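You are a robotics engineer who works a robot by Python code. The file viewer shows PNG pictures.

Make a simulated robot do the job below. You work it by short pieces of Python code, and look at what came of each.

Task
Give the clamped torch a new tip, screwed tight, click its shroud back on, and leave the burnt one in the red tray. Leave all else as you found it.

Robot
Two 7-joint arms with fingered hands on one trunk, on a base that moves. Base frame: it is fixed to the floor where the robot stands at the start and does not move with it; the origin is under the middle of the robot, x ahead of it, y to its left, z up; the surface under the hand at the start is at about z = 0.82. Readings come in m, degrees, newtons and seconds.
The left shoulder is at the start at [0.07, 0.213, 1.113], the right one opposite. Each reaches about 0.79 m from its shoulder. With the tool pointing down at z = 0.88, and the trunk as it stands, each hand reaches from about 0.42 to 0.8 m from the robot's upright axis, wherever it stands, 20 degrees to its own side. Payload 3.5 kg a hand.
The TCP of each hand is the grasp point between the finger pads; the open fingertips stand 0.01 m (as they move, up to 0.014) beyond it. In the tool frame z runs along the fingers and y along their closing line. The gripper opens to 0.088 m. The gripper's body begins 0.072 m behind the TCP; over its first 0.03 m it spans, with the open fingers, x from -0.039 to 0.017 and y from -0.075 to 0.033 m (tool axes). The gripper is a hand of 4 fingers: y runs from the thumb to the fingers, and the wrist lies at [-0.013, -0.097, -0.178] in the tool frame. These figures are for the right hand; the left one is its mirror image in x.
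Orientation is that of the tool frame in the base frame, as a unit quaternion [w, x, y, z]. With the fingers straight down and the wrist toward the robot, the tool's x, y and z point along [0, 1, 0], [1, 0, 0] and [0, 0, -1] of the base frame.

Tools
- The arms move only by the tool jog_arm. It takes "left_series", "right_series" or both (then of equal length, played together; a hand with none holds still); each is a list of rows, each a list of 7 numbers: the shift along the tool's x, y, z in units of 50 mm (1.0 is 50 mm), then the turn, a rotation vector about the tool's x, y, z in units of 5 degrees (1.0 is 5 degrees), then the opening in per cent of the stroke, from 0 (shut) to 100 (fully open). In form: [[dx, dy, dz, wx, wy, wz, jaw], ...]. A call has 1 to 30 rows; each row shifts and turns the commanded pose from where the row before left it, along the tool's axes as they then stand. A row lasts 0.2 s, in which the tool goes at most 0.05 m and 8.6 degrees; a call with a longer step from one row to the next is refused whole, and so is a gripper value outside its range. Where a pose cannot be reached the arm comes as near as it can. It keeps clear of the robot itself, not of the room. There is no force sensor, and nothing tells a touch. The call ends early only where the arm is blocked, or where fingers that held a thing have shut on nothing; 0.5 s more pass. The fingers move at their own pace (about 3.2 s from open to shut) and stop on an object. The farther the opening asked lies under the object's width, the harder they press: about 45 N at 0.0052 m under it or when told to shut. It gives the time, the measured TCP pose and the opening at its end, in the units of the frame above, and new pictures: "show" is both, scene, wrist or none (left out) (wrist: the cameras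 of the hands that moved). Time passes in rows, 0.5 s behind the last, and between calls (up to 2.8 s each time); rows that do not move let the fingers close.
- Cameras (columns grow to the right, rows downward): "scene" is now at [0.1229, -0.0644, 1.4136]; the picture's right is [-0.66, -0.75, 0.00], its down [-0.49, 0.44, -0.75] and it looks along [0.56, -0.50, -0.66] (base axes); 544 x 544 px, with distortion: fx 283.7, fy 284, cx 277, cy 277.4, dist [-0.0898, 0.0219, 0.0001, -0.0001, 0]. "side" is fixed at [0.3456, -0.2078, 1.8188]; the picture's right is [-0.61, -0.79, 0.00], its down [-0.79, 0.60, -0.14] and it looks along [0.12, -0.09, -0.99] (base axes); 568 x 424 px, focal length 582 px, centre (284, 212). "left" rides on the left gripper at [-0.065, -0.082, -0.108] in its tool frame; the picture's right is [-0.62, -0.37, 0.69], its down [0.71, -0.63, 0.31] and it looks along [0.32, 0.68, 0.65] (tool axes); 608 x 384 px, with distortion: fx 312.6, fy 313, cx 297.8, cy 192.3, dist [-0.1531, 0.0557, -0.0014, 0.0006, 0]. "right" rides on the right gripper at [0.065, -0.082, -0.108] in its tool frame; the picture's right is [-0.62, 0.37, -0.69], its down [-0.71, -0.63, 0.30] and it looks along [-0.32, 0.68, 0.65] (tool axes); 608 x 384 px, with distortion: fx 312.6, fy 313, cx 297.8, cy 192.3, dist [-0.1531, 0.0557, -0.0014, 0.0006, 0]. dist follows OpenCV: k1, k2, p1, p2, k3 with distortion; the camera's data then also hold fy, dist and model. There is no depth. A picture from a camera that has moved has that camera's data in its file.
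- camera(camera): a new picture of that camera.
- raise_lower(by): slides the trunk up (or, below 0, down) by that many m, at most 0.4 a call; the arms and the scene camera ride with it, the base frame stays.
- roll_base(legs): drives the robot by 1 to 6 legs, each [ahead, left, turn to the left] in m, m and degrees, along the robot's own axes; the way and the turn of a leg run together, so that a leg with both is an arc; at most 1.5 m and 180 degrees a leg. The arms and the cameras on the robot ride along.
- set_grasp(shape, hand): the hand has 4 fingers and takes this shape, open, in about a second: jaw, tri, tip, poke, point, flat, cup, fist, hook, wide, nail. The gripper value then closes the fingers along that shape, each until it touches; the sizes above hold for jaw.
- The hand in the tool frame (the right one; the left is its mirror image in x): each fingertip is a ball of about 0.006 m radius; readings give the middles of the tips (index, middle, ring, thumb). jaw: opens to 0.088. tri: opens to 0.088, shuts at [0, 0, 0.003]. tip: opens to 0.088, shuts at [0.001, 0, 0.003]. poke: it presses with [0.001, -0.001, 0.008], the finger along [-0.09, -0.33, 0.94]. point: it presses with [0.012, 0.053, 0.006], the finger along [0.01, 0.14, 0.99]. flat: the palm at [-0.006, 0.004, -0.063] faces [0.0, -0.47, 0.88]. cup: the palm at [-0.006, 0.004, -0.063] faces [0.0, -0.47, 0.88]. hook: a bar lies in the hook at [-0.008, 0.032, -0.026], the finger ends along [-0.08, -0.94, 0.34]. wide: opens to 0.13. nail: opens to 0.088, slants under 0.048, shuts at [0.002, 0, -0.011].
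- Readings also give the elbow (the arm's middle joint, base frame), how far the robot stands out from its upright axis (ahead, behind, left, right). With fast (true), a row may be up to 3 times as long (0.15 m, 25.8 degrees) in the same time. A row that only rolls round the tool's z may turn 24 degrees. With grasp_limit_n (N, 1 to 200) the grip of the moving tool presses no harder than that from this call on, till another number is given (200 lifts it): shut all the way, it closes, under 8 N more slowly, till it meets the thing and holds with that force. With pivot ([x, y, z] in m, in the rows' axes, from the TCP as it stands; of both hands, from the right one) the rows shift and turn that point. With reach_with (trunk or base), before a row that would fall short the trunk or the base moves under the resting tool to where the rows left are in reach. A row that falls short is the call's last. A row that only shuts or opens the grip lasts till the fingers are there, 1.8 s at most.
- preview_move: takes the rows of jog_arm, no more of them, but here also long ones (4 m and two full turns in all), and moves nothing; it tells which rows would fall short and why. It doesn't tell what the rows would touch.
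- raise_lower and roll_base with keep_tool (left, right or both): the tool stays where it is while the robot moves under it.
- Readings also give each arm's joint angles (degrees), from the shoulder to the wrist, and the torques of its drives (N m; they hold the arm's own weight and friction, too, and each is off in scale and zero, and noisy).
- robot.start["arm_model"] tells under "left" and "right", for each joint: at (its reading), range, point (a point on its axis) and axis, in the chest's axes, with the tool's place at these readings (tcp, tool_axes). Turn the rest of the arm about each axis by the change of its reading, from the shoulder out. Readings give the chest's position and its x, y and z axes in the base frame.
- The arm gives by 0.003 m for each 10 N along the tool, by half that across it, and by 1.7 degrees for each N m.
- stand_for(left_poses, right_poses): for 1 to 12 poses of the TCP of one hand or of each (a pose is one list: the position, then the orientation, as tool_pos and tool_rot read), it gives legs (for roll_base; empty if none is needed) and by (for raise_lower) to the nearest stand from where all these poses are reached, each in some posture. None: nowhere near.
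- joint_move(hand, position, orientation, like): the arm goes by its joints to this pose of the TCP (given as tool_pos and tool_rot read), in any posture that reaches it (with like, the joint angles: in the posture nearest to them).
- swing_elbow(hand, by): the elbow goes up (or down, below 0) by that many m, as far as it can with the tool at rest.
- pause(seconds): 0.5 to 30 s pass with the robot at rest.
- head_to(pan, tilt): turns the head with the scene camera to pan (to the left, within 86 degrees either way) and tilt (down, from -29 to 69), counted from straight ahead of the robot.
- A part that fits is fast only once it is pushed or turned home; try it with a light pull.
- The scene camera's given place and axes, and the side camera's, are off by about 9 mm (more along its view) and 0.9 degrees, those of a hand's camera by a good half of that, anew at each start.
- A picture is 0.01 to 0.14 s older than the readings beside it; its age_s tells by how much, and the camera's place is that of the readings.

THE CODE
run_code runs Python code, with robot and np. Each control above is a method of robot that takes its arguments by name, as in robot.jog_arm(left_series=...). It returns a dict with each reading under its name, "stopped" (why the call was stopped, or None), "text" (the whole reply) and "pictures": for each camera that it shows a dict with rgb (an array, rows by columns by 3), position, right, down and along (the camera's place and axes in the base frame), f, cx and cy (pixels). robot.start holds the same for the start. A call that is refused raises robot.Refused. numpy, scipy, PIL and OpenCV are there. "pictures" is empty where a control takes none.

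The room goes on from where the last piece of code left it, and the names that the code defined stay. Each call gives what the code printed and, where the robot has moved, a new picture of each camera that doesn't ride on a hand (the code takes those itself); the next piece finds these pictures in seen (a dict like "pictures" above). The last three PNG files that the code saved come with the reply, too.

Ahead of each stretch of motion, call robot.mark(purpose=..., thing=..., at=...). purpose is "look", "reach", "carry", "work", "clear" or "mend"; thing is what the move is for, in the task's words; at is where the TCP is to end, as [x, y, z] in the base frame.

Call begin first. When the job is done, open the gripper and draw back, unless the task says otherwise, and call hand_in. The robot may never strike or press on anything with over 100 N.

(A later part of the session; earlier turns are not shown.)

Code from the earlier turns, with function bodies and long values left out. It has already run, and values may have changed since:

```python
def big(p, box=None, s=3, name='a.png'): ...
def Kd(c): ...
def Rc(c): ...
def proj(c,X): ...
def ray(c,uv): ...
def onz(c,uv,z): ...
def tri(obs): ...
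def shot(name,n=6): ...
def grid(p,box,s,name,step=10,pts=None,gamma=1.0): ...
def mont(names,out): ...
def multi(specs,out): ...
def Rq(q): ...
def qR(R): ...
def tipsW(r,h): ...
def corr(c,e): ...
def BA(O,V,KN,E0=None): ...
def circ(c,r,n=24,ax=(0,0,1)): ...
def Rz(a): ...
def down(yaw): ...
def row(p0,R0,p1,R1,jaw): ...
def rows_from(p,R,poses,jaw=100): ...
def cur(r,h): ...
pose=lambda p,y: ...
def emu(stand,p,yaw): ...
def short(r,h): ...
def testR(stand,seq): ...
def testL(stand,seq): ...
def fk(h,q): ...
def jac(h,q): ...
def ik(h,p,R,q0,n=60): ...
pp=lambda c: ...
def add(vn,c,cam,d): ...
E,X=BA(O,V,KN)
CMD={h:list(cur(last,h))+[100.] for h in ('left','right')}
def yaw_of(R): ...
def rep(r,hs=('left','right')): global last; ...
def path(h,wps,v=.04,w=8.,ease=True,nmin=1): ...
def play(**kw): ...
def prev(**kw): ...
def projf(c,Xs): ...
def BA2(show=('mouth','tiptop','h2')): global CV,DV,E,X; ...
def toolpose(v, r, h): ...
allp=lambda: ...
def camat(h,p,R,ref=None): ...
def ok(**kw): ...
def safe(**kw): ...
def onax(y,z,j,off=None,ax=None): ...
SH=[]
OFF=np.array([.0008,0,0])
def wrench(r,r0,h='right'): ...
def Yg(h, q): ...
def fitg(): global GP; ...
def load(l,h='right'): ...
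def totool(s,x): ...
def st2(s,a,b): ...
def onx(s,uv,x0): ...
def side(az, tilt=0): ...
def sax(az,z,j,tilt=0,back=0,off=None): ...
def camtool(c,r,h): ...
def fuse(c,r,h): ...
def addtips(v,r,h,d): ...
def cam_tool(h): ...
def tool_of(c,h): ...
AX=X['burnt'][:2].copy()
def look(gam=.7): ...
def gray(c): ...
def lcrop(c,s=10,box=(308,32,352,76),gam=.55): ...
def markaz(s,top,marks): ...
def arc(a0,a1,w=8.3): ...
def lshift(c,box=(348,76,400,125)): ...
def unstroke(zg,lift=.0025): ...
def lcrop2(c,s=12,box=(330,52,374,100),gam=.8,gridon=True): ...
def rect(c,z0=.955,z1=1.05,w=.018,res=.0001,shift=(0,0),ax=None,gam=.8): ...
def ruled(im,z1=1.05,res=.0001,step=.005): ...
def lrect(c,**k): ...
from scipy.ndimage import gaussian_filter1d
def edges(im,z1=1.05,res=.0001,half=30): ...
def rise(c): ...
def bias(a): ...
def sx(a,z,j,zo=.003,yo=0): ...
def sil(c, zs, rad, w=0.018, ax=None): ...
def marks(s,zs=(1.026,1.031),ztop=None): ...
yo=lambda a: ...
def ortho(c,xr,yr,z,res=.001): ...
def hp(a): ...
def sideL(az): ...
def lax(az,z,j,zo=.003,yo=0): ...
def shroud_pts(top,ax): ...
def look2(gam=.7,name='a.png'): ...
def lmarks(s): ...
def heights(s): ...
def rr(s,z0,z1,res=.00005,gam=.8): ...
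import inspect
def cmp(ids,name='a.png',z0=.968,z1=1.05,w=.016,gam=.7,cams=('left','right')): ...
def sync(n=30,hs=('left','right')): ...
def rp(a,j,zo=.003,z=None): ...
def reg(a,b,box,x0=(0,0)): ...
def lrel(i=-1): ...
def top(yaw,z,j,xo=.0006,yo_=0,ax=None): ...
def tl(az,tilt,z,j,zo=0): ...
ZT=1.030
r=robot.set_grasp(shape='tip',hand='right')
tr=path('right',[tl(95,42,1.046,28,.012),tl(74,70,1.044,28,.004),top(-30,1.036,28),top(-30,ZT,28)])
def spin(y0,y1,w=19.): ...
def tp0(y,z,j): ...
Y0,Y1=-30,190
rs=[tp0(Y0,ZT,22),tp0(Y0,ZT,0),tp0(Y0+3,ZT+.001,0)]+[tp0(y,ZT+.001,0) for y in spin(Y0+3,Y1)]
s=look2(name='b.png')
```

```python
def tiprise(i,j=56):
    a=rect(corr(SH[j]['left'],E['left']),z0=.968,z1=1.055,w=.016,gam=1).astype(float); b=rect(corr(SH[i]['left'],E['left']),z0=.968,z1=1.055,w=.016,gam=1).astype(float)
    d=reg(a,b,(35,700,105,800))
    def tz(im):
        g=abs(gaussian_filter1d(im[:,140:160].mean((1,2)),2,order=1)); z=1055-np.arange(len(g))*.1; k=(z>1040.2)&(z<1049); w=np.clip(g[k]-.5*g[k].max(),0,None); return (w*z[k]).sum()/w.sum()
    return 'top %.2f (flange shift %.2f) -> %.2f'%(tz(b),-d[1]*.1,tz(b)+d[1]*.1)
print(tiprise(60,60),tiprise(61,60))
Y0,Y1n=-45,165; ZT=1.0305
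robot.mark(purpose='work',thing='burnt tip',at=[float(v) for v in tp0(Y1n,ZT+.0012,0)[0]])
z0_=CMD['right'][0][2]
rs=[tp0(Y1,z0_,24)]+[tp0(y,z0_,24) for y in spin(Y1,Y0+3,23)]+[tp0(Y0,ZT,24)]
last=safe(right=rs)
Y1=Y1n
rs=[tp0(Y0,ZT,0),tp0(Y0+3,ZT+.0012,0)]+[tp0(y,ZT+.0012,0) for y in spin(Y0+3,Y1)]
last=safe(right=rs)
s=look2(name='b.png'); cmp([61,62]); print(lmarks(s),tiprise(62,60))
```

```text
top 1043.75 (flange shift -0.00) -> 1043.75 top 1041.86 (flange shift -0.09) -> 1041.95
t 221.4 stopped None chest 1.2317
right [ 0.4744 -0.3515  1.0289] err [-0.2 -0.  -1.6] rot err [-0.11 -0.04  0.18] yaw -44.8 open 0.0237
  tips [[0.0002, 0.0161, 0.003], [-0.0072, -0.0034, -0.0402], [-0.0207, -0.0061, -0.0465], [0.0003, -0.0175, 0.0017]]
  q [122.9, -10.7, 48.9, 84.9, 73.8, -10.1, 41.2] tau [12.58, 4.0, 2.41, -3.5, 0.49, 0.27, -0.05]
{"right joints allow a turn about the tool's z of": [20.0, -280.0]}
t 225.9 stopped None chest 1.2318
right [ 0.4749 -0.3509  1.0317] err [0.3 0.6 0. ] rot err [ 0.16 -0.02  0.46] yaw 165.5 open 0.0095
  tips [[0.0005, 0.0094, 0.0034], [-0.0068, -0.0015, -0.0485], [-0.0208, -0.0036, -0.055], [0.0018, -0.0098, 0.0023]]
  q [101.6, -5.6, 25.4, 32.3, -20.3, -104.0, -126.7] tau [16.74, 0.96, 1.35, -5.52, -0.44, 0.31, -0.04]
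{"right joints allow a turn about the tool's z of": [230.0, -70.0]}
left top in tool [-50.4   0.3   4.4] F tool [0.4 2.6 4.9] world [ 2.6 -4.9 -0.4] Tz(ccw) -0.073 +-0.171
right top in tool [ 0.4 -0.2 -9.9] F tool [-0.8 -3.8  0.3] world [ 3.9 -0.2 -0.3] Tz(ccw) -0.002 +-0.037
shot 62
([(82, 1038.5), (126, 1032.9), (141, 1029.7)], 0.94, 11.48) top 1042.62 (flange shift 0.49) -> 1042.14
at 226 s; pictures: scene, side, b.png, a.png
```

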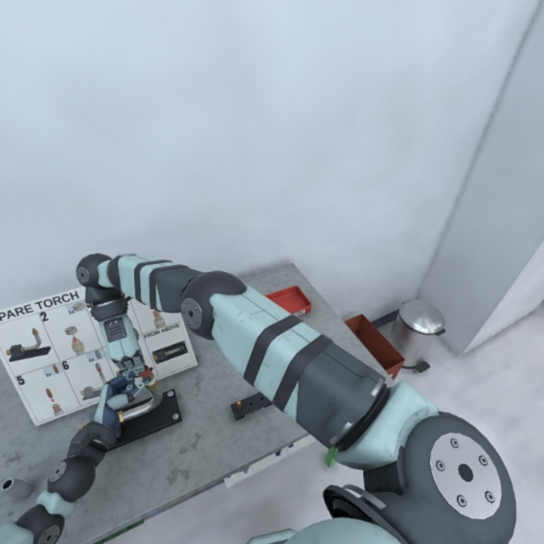

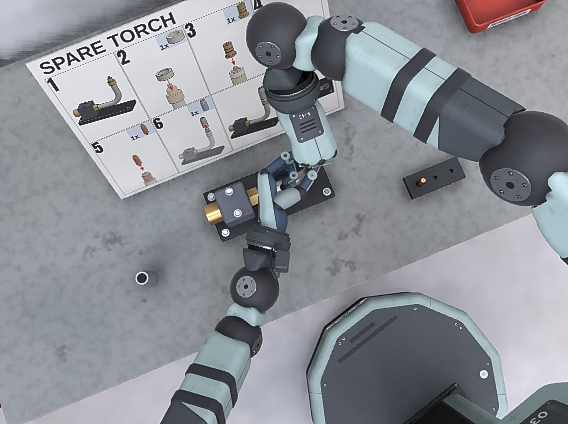

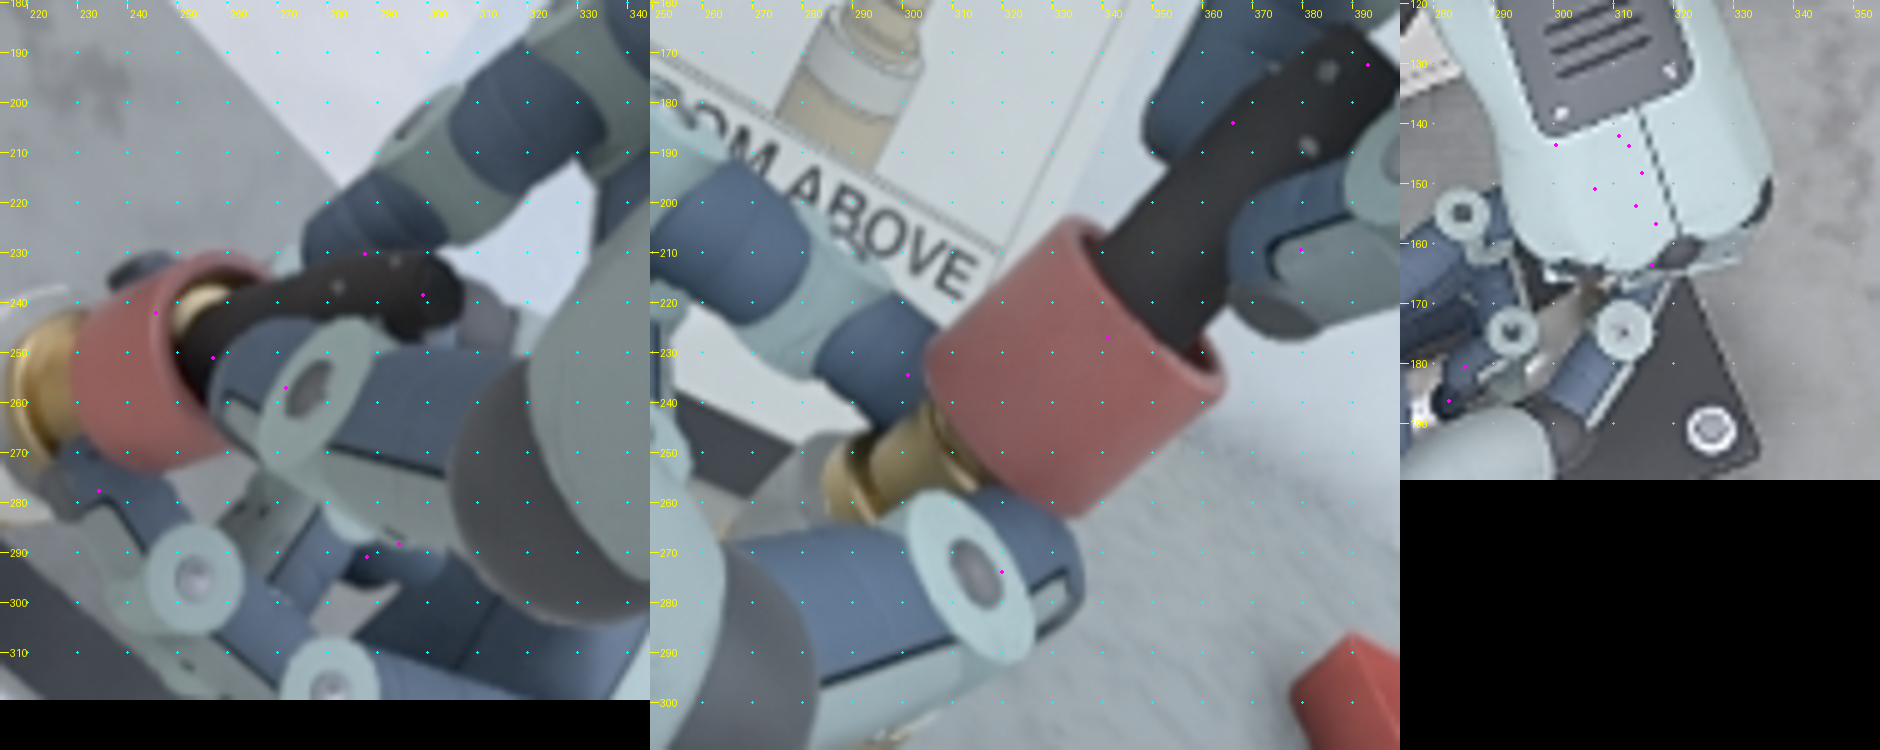

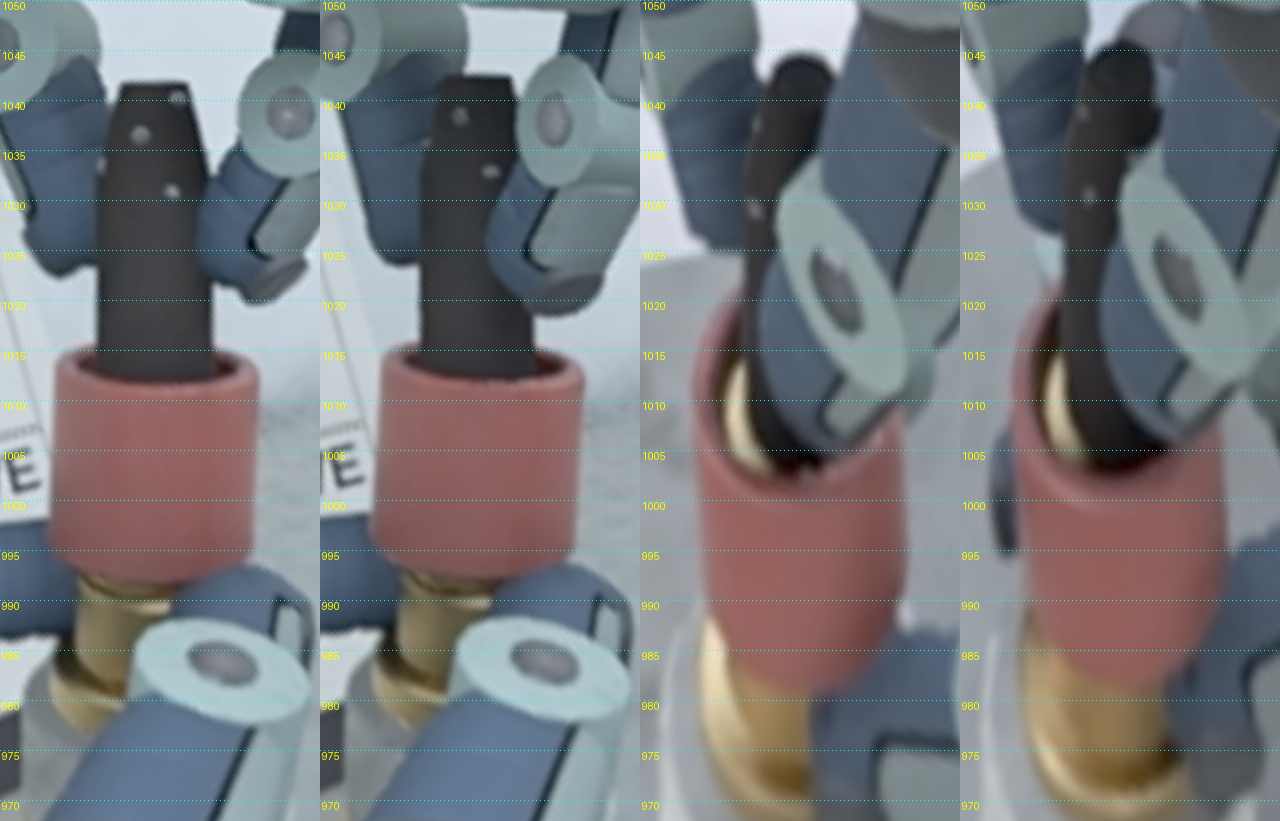

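```python
def ustroke():
    global last,s
    robot.mark(purpose='work',thing='burnt tip',at=[float(v) for v in tp0(Y1,ZT+.0012,0)[0]])
    z0_=CMD['right'][0][2]
    rs=[tp0(Y1,z0_,24)]+[tp0(y,z0_,24) for y in spin(Y1,Y0+3,23)]+[tp0(Y0,ZT,24)]
    rs+=[tp0(Y0,ZT,0),tp0(Y0+3,ZT+.0012,0)]+[tp0(y,ZT+.0012,0) for y in spin(Y0+3,Y1)]
    last=safe(right=rs)
    s=look2(name='b.png'); n=len(SH); cmp([n-2,n-1]); print(lmarks(s),tiprise(n-1,60))
ZT=1.031
ustroke()
```

```text
t 233.9 stopped None chest 1.2323
right [ 0.4757 -0.3521  1.0319] err [ 1.1 -0.6 -0.3] rot err [0.18 0.14 0.21] yaw 165.2 open 0.0045
  tips [[0.0033, 0.0102, 0.0041], [-0.0068, -0.0015, -0.0485], [-0.0211, -0.004, -0.0554], [0.0011, -0.0088, 0.001]]
  q [100.5, -5.5, 26.3, 30.4, -22.4, -105.4, -124.2] tau [16.94, 0.51, 1.53, -5.3, -0.43, 0.26, -0.04]
{"right joints allow a turn about the tool's z of": [230.0, -70.0]}
left top in tool [-50.9   0.2   4.3] F tool [-0.3  2.1  4.5] world [ 2.1 -4.5  0.4] Tz(ccw) 0.020 +-0.171
right top in tool [-1.1  1.8 -8.8] F tool [-1.1 -3.1 -0.1] world [3.3 0.3 0.1] Tz(ccw) -0.008 +-0.036
shot 63
([(172, 1036.9), (102, 1034.6), (145, 1030.0)], 1.27, 11.69) top 1043.14 (flange shift 0.44) -> 1042.70
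at 234 s; pictures: scene, side, b.png, a.png
```

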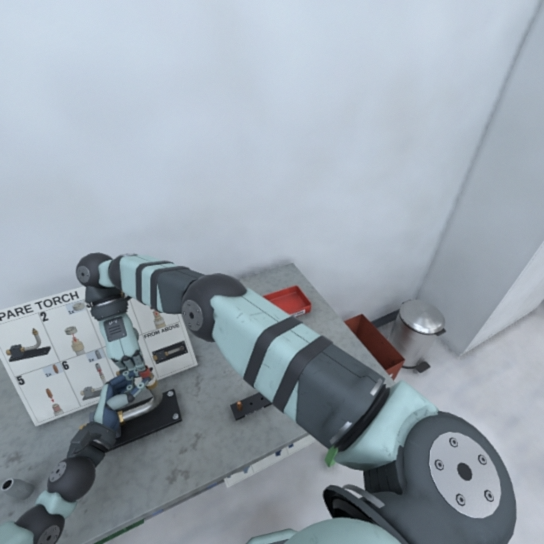

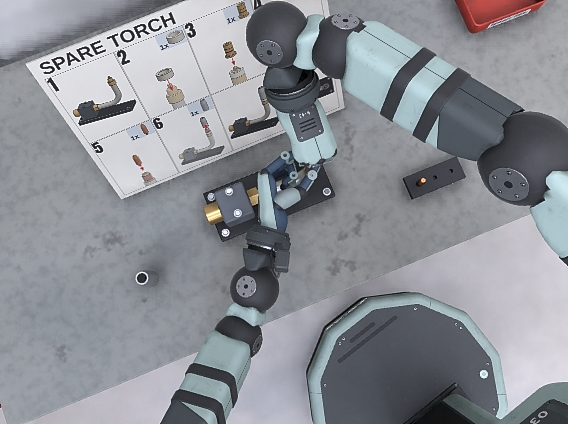

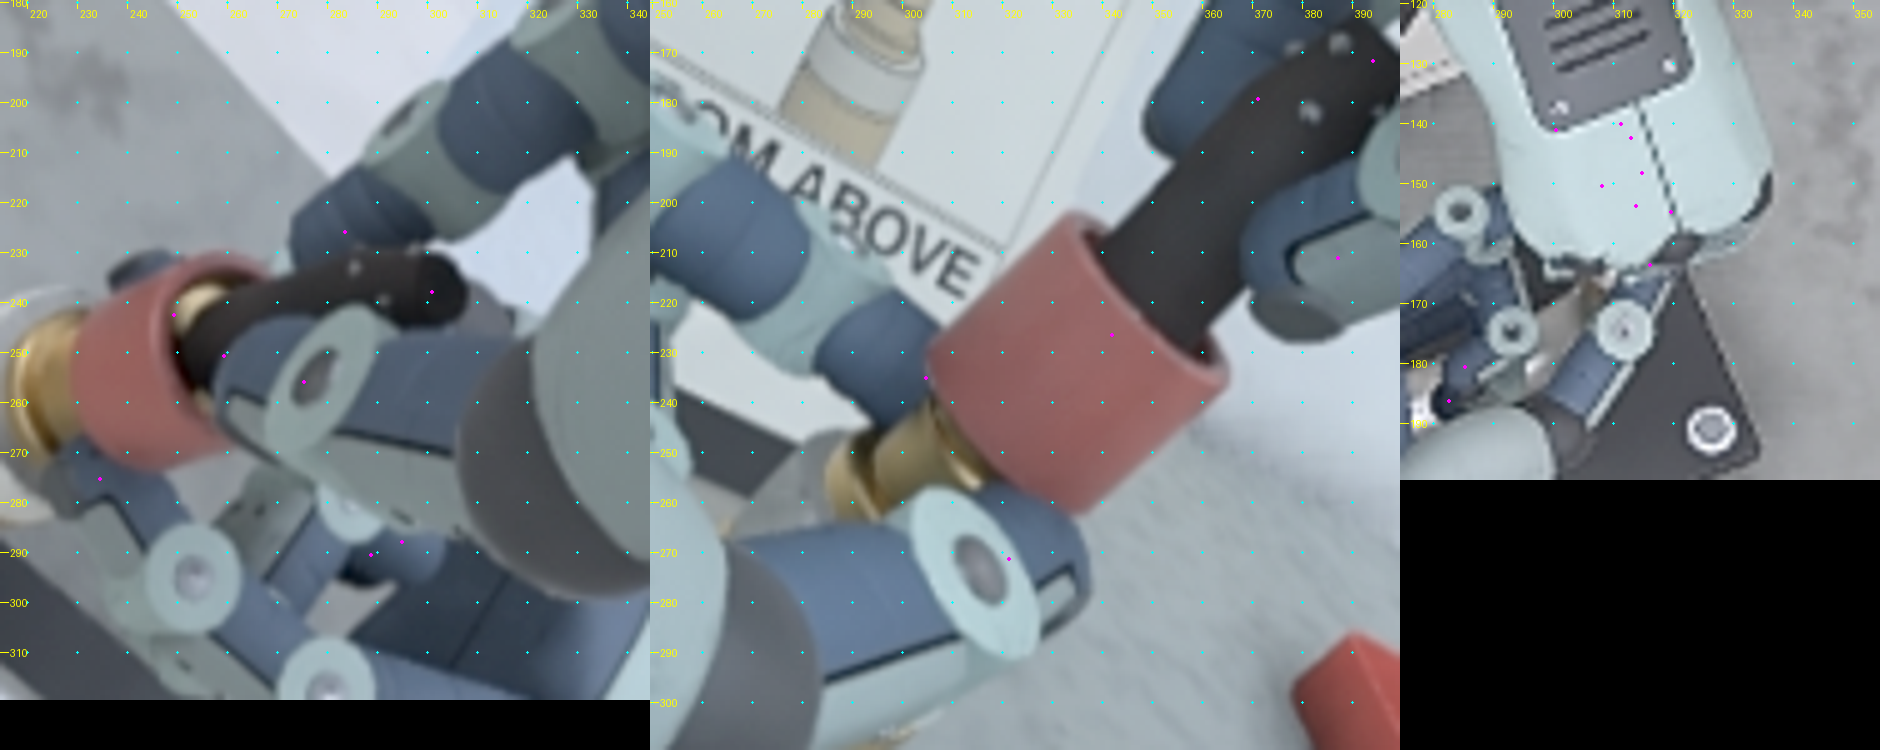

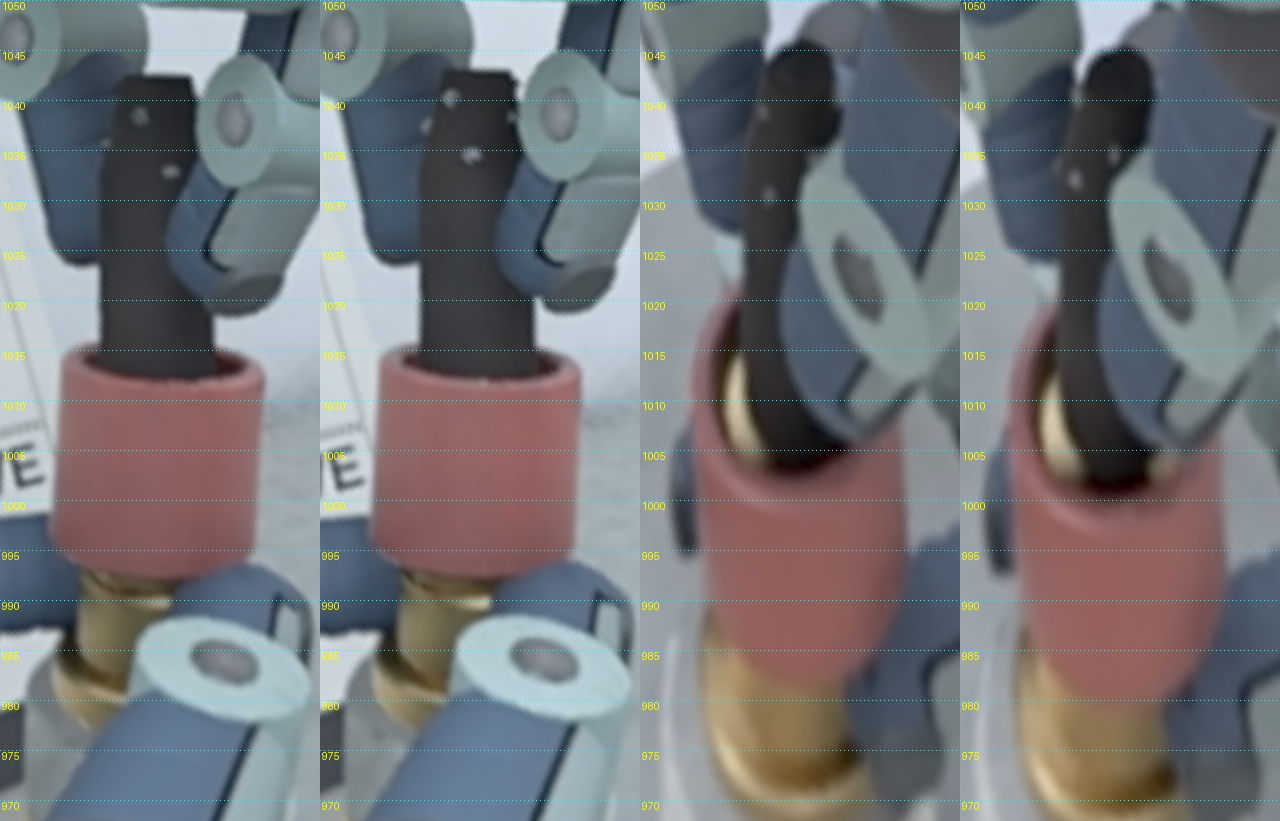

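```python
ZT=1.0313
ustroke()
```

```text
t 242.2 stopped None chest 1.2326
right [ 0.4755 -0.3521  1.0315] err [ 0.9 -0.6 -1. ] rot err [-0.37  0.29  0.05] yaw 165.0 open 0.0077
  tips [[0.0014, 0.0105, 0.0026], [-0.0068, -0.0015, -0.0485], [-0.0211, -0.004, -0.0554], [0.0011, -0.0088, 0.001]]
  q [100.2, -5.8, 26.2, 29.9, -22.1, -105.7, -124.0] tau [16.78, -0.09, 2.2, -5.89, -0.54, 0.52, -0.21]
{"right joints allow a turn about the tool's z of": [230.0, -70.0]}
left top in tool [-50.6   0.3   4.2] F tool [0.2 2.4 4.5] world [ 2.5 -4.5 -0.1] Tz(ccw) -0.156 +-0.171
right top in tool [ -0.9   1.5 -10. ] F tool [-3.  -3.4 -0.3] world [4.1 2.  0.3] Tz(ccw) 0.107 +-0.036
shot 64
([(84, 1036.5), (162, 1035.9), (135, 1030.0), (124, 1026.5), (169, 1026.0)], 1.03, 11.82) top 1043.75 (flange shift 0.42) -> 1043.33
at 242 s; pictures: scene, side, b.png, a.png
```

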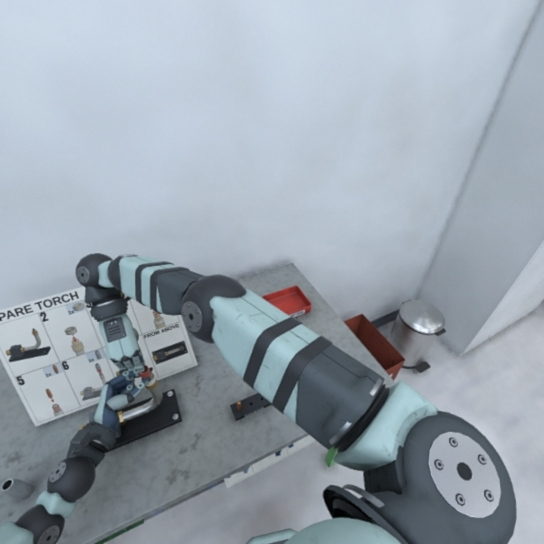

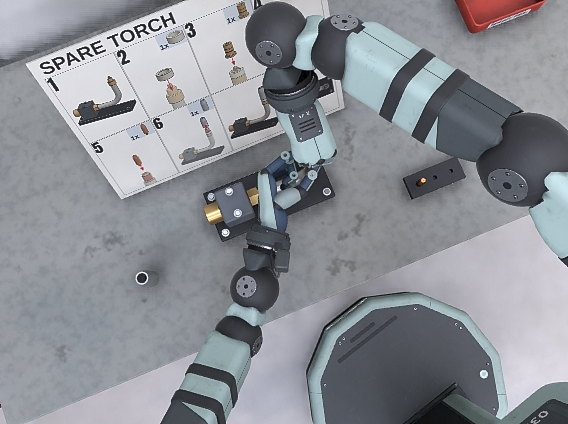

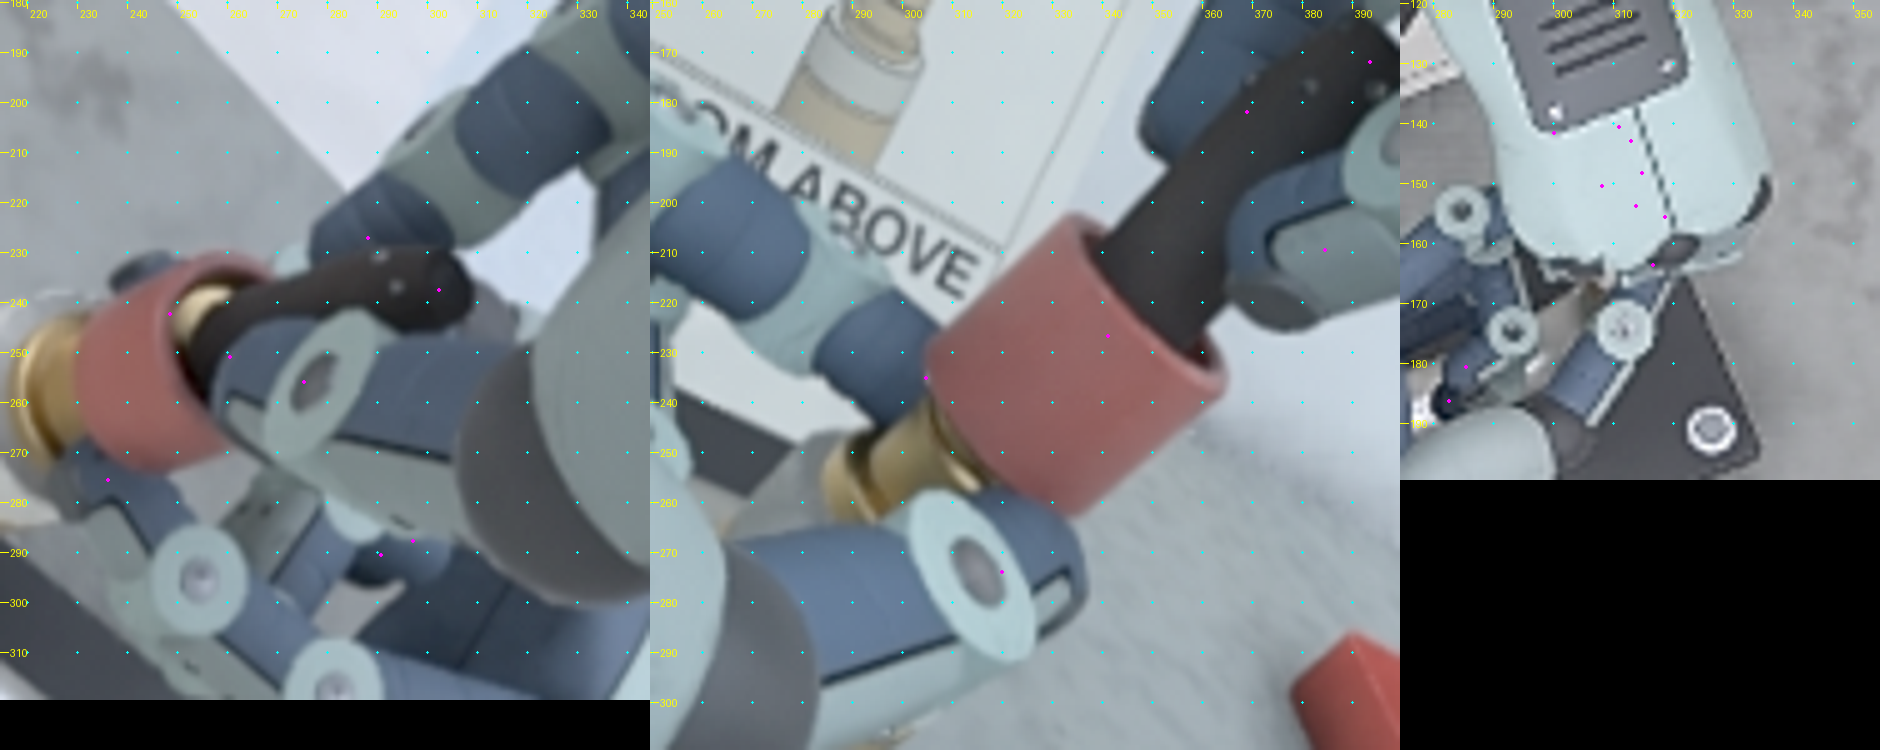

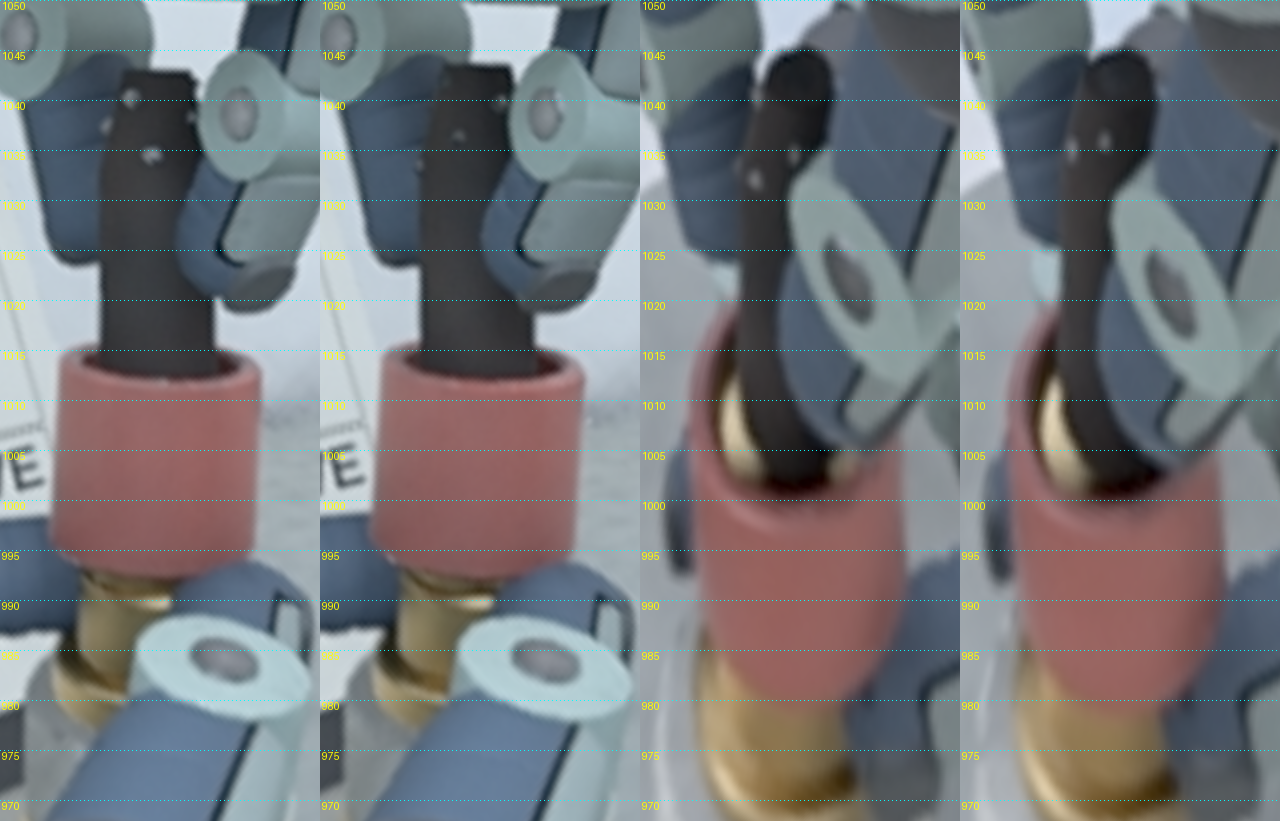

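```python
ZT=1.0318
ustroke()
```

```text
t 250.4 stopped None chest 1.2334
right [ 0.4754 -0.3521  1.032 ] err [ 0.8 -0.6 -1. ] rot err [0.27 0.21 0.21] yaw 165.2 open 0.0057
  tips [[0.0006, 0.0093, 0.0043], [-0.0068, -0.0015, -0.0485], [-0.0219, -0.0032, -0.0548], [0.0011, -0.0088, 0.001]]
  q [100.8, -5.4, 26.3, 30.9, -21.2, -105.0, -125.4] tau [17.27, 1.02, 1.66, -5.92, -0.52, 0.97, -0.23]
{"right joints allow a turn about the tool's z of": [230.0, -70.0]}
left top in tool [-50.7   0.4   4.3] F tool [-0.2  1.9  4.5] world [ 2.  -4.5  0.2] Tz(ccw) -0.020 +-0.171
right top in tool [-1.   0.9 -8.8] F tool [-3.  -6.8  0.9] world [ 7.4  1.2 -0.9] Tz(ccw) 0.076 +-0.036
shot 65
([(156, 1038.5), (157, 1036.7), (134, 1030.5), (171, 1027.6)], 1.19, 12.27) top 1044.30 (flange shift 0.45) -> 1043.85
at 250 s; pictures: scene, side, b.png, a.png
```

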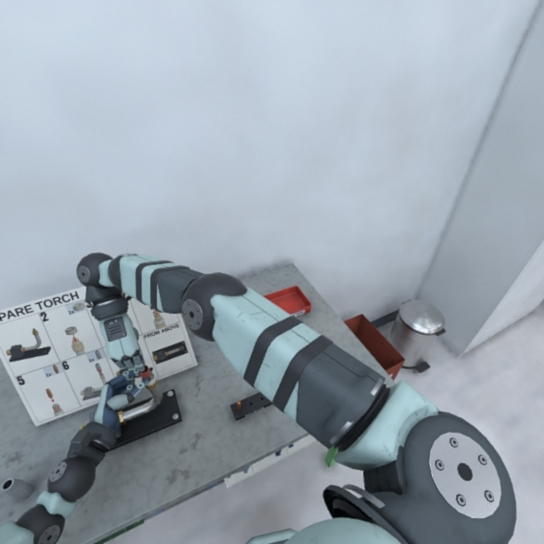

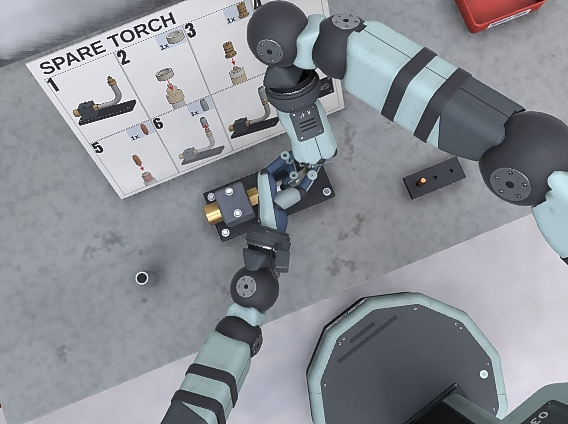

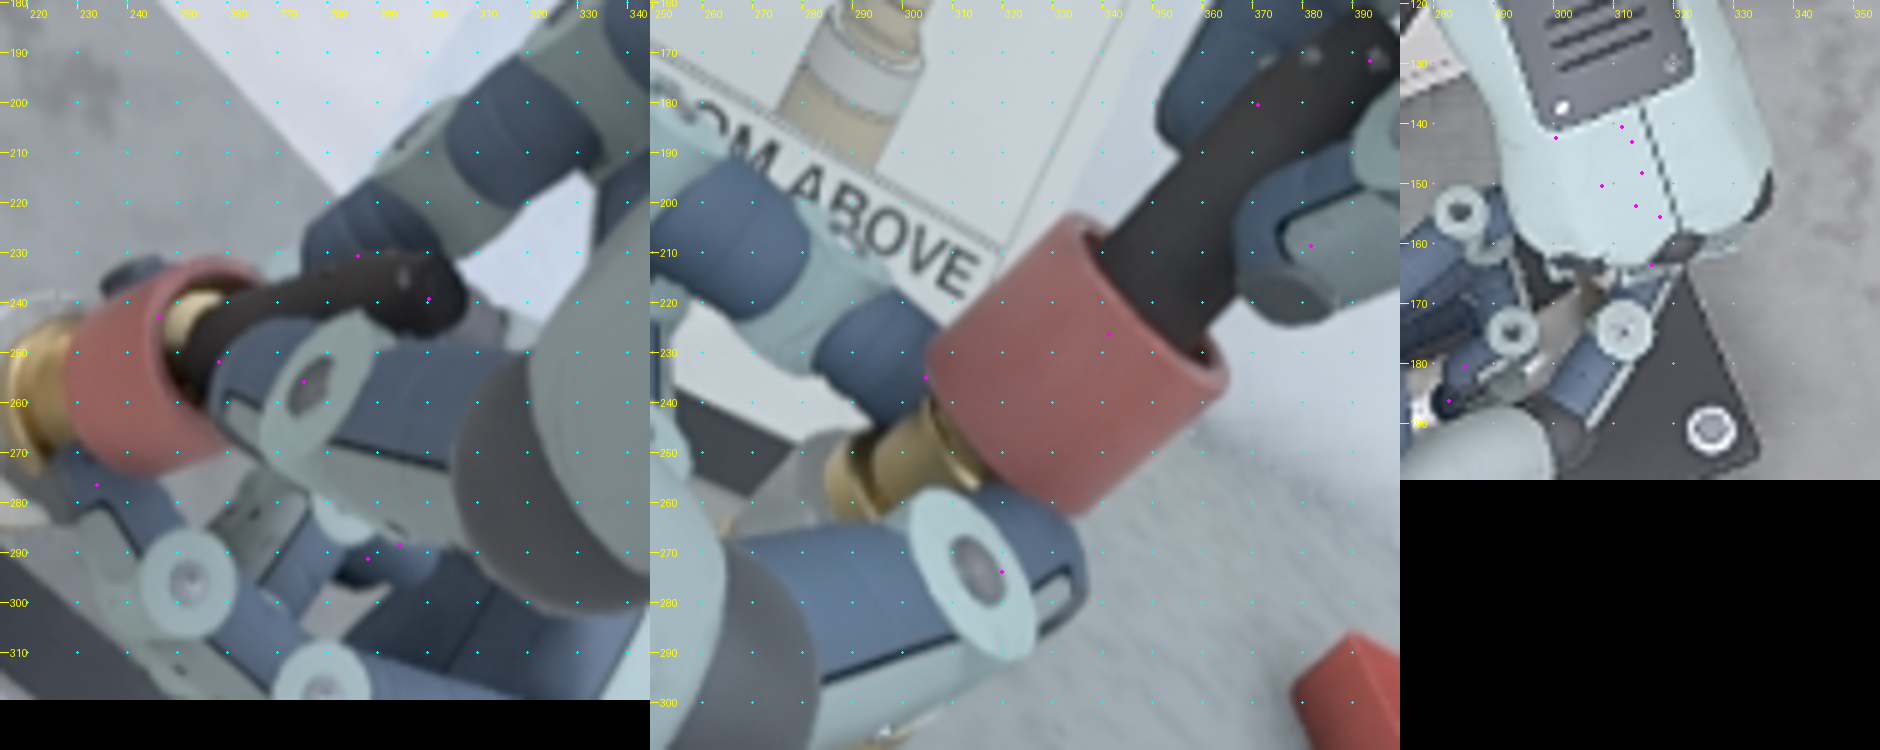

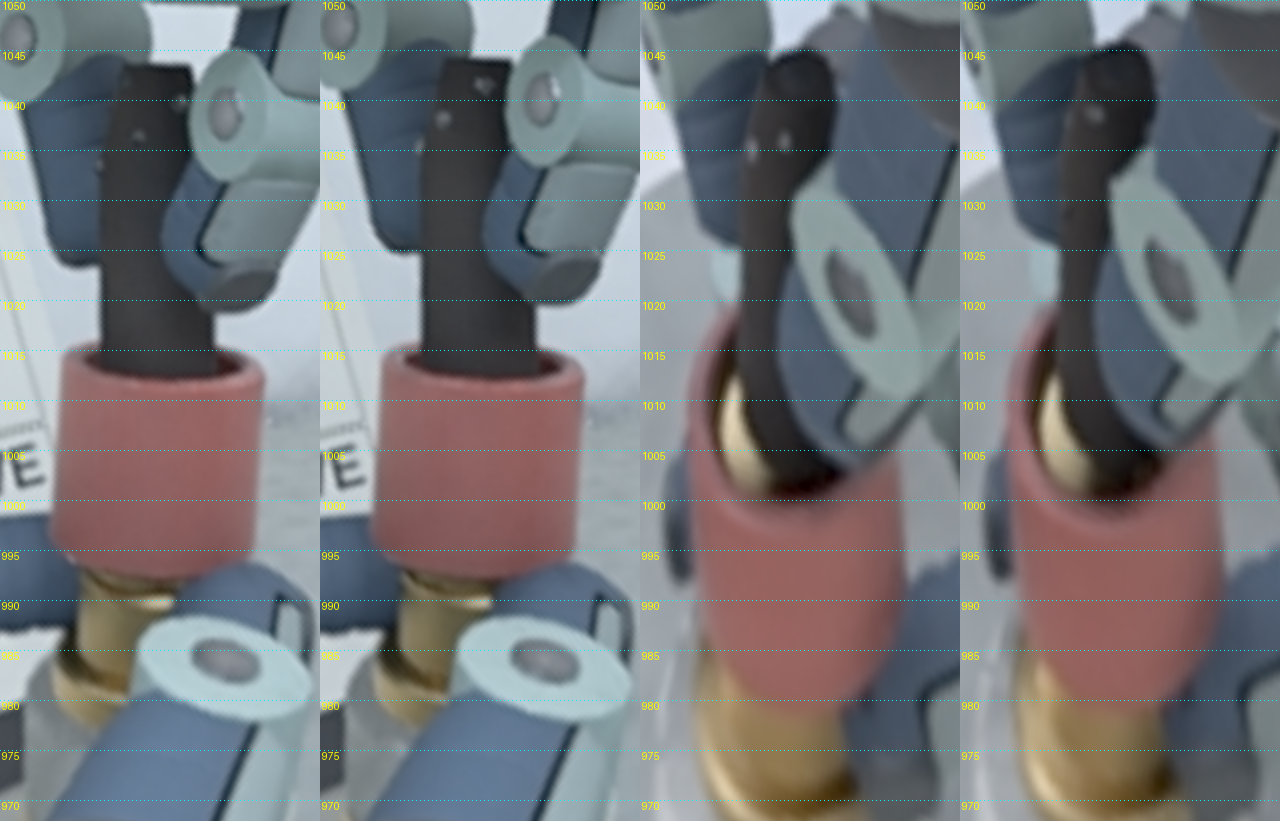

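```python
def ustroke(lift=.002):
    global last,s
    robot.mark(purpose='work',thing='burnt tip',at=[float(v) for v in tp0(Y1,ZT+lift,0)[0]])
    z0_=CMD['right'][0][2]
    rs=[tp0(Y1,z0_,24)]+[tp0(y,z0_,24) for y in spin(Y1,Y0+3,23)]+[tp0(Y0,ZT,24)]
    rs+=[tp0(Y0,ZT,0),tp0(Y0+3,ZT+lift,0)]+[tp0(y,ZT+lift,0) for y in spin(Y0+3,Y1)]
    last=safe(right=rs)
    s=look2(name='/tmp/t/b.bmp'); n=len(SH); cmp([n-2,n-1],z1=1.055); print(tiprise(n-1,60))
ZT=1.032
ustroke()
```

```text
t 258.9 stopped None chest 1.2334
right [ 0.4753 -0.3523  1.0324] err [ 0.7 -0.8 -1.6] rot err [0.41 0.03 0.21] yaw 165.2 open 0.008
  tips [[0.001, 0.0096, 0.0039], [-0.0075, -0.0008, -0.0493], [-0.0209, -0.0039, -0.0549], [0.0011, -0.0088, 0.001]]
  q [100.2, -5.3, 26.7, 30.1, -23.6, -105.5, -123.2] tau [17.75, 1.15, 1.77, -5.5, -0.5, 0.2, -0.04]
{"right joints allow a turn about the tool's z of": [230.0, -70.0]}
left top in tool [-51.    0.4   4.4] F tool [-0.3  2.6  4.4] world [ 2.6 -4.4  0.4] Tz(ccw) -0.012 +-0.171
right top in tool [-0.7  1.6 -8.1] F tool [-1.  -3.7 -1.8] world [3.8 0.  1.8] Tz(ccw) 0.009 +-0.036
shot 66
top 1044.92 (flange shift 0.53) -> 1044.38
at 259 s; pictures: scene, side, a.png
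```

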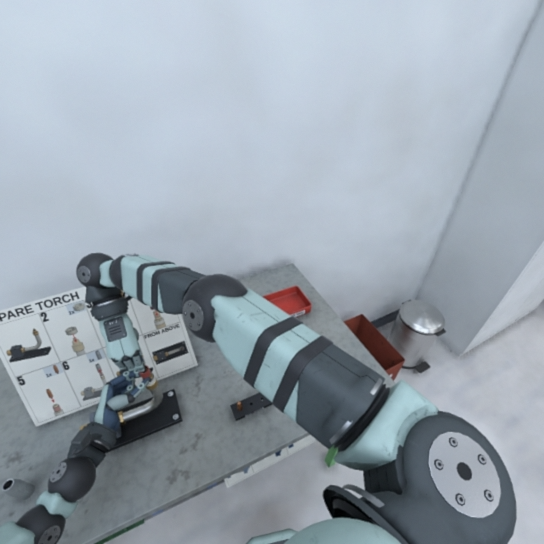

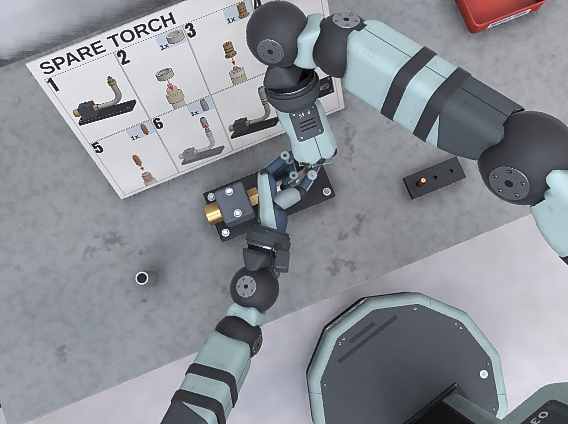

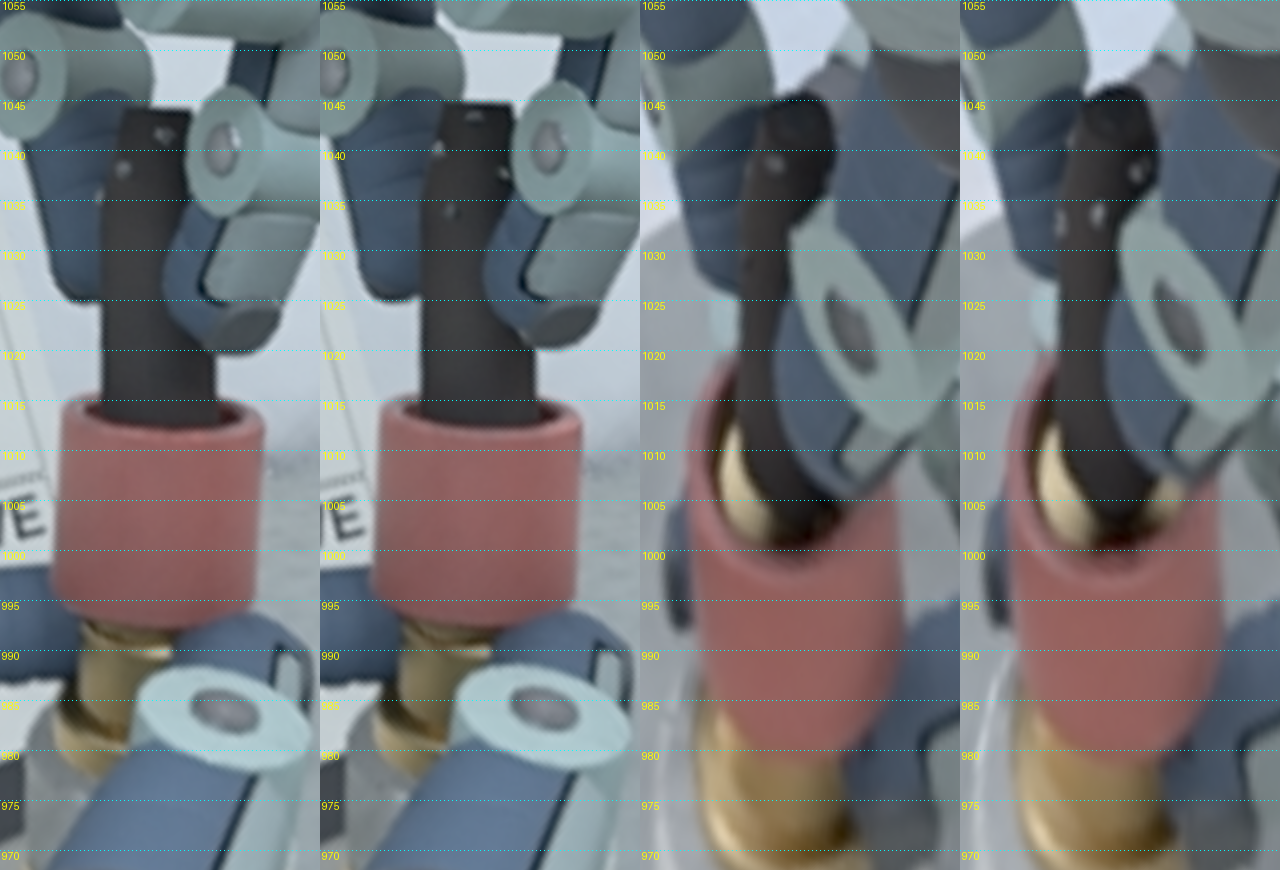

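```python
ZT=1.0325
ustroke()
```

```text
t 268.1 stopped None chest 1.233
right [ 0.4745 -0.3508  1.0349] err [-0.1  0.7  0.4] rot err [-0.23  0.11  0.05] yaw 165.0 open 0.0086
  tips [[0.0029, 0.0086, 0.0033], [-0.0074, -0.002, -0.0495], [-0.0206, -0.0024, -0.0554], [0.0024, -0.0096, 0.0018]]
  q [100.8, -5.4, 26.5, 30.8, -23.4, -105.4, -122.7] tau [15.35, 1.04, 1.45, -4.28, -0.37, -0.19, 0.03]
{"right joints allow a turn about the tool's z of": [230.0, -70.0]}
left top in tool [-51.    0.4   5.4] F tool [0.1 3.2 4.8] world [ 3.2 -4.8 -0. ] Tz(ccw) 0.000 +-0.171
right top in tool [ 0.2  0.5 -6.3] F tool [ 0.8 -0.4  1.7] world [ 0.2 -0.9 -1.7] Tz(ccw) -0.009 +-0.036
shot 67
top 1047.58 (flange shift 0.10) -> 1047.48
at 268 s; pictures: scene, side, a.png
```

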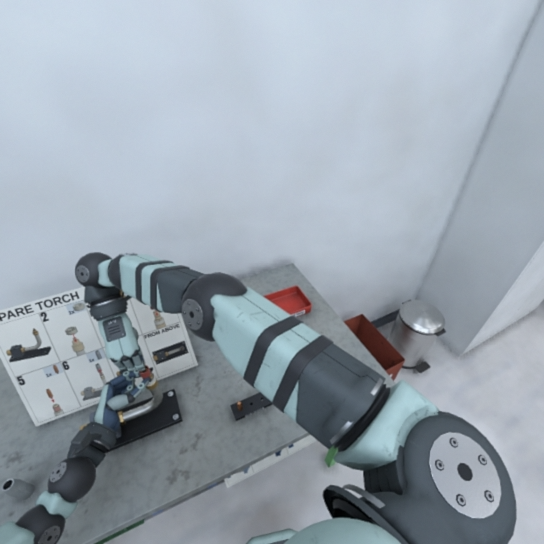

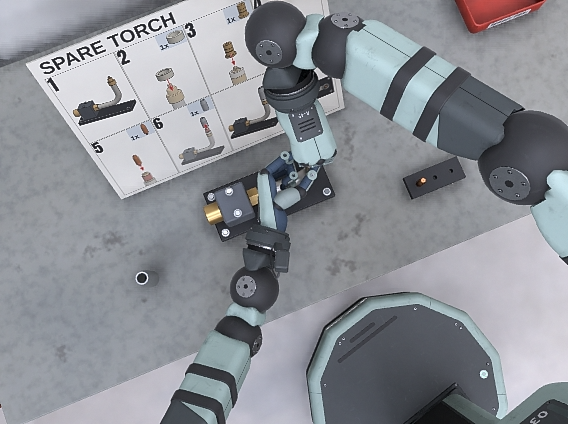

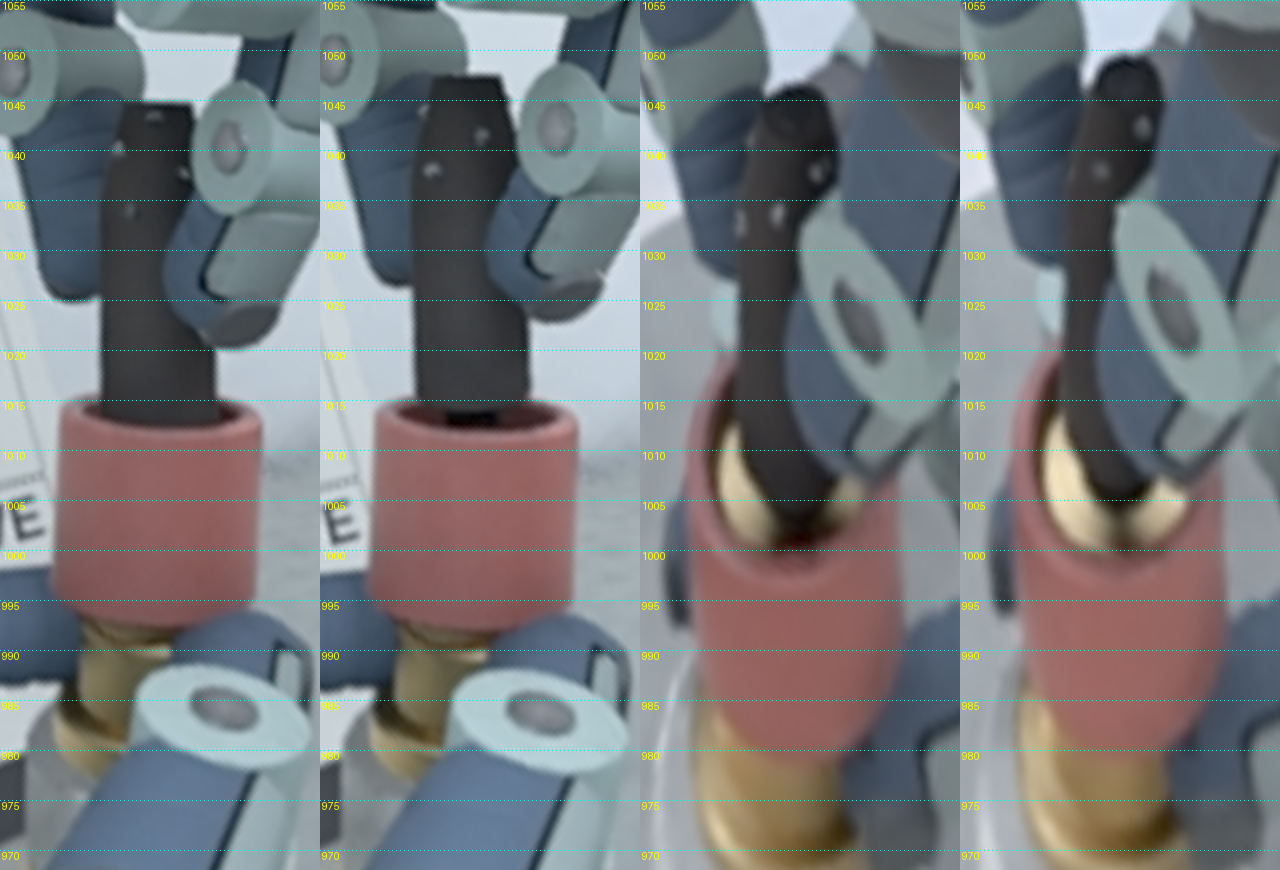

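```python
robot.mark(purpose='carry',thing='burnt tip',at=[float(v) for v in tp0(165,1.052,0)[0]])
last=safe(right=[tp0(165,z,0) for z in (1.036,1.040,1.046,1.052)],grasp_limit_n=8)
s=look2(name='b.png'); cmp([67,68],z0=.98,z1=1.075)
```

```text
t 269.4 stopped None chest 1.233
right [ 0.4756 -0.3511  1.0518] err [ 1.   0.4 -0.2] rot err [-0.21  0.27  0.05] yaw 165.0 open 0.0085
  tips [[0.0017, 0.0086, 0.0038], [-0.0074, -0.002, -0.0495], [-0.0206, -0.0024, -0.0554], [0.0024, -0.0096, 0.0018]]
  q [102.6, -5.1, 27.8, 31.4, -22.9, -106.7, -122.1] tau [15.98, 0.44, 1.73, -4.4, -0.39, -0.21, 0.04]
{"right joints allow a turn about the tool's z of": [230.0, -70.0]}
left top in tool [-51.    0.4   5.4] F tool [-0.   3.1  5. ] world [ 3.1 -5.   0.1] Tz(ccw) 0.027 +-0.171
right top in tool [-0.4  0.7 11. ] F tool [0.1 0.2 0.3] world [-0.2 -0.1 -0.3] Tz(ccw) -0.019 +-0.036
shot 68
at 269 s; pictures: scene, side, b.png, a.png
```

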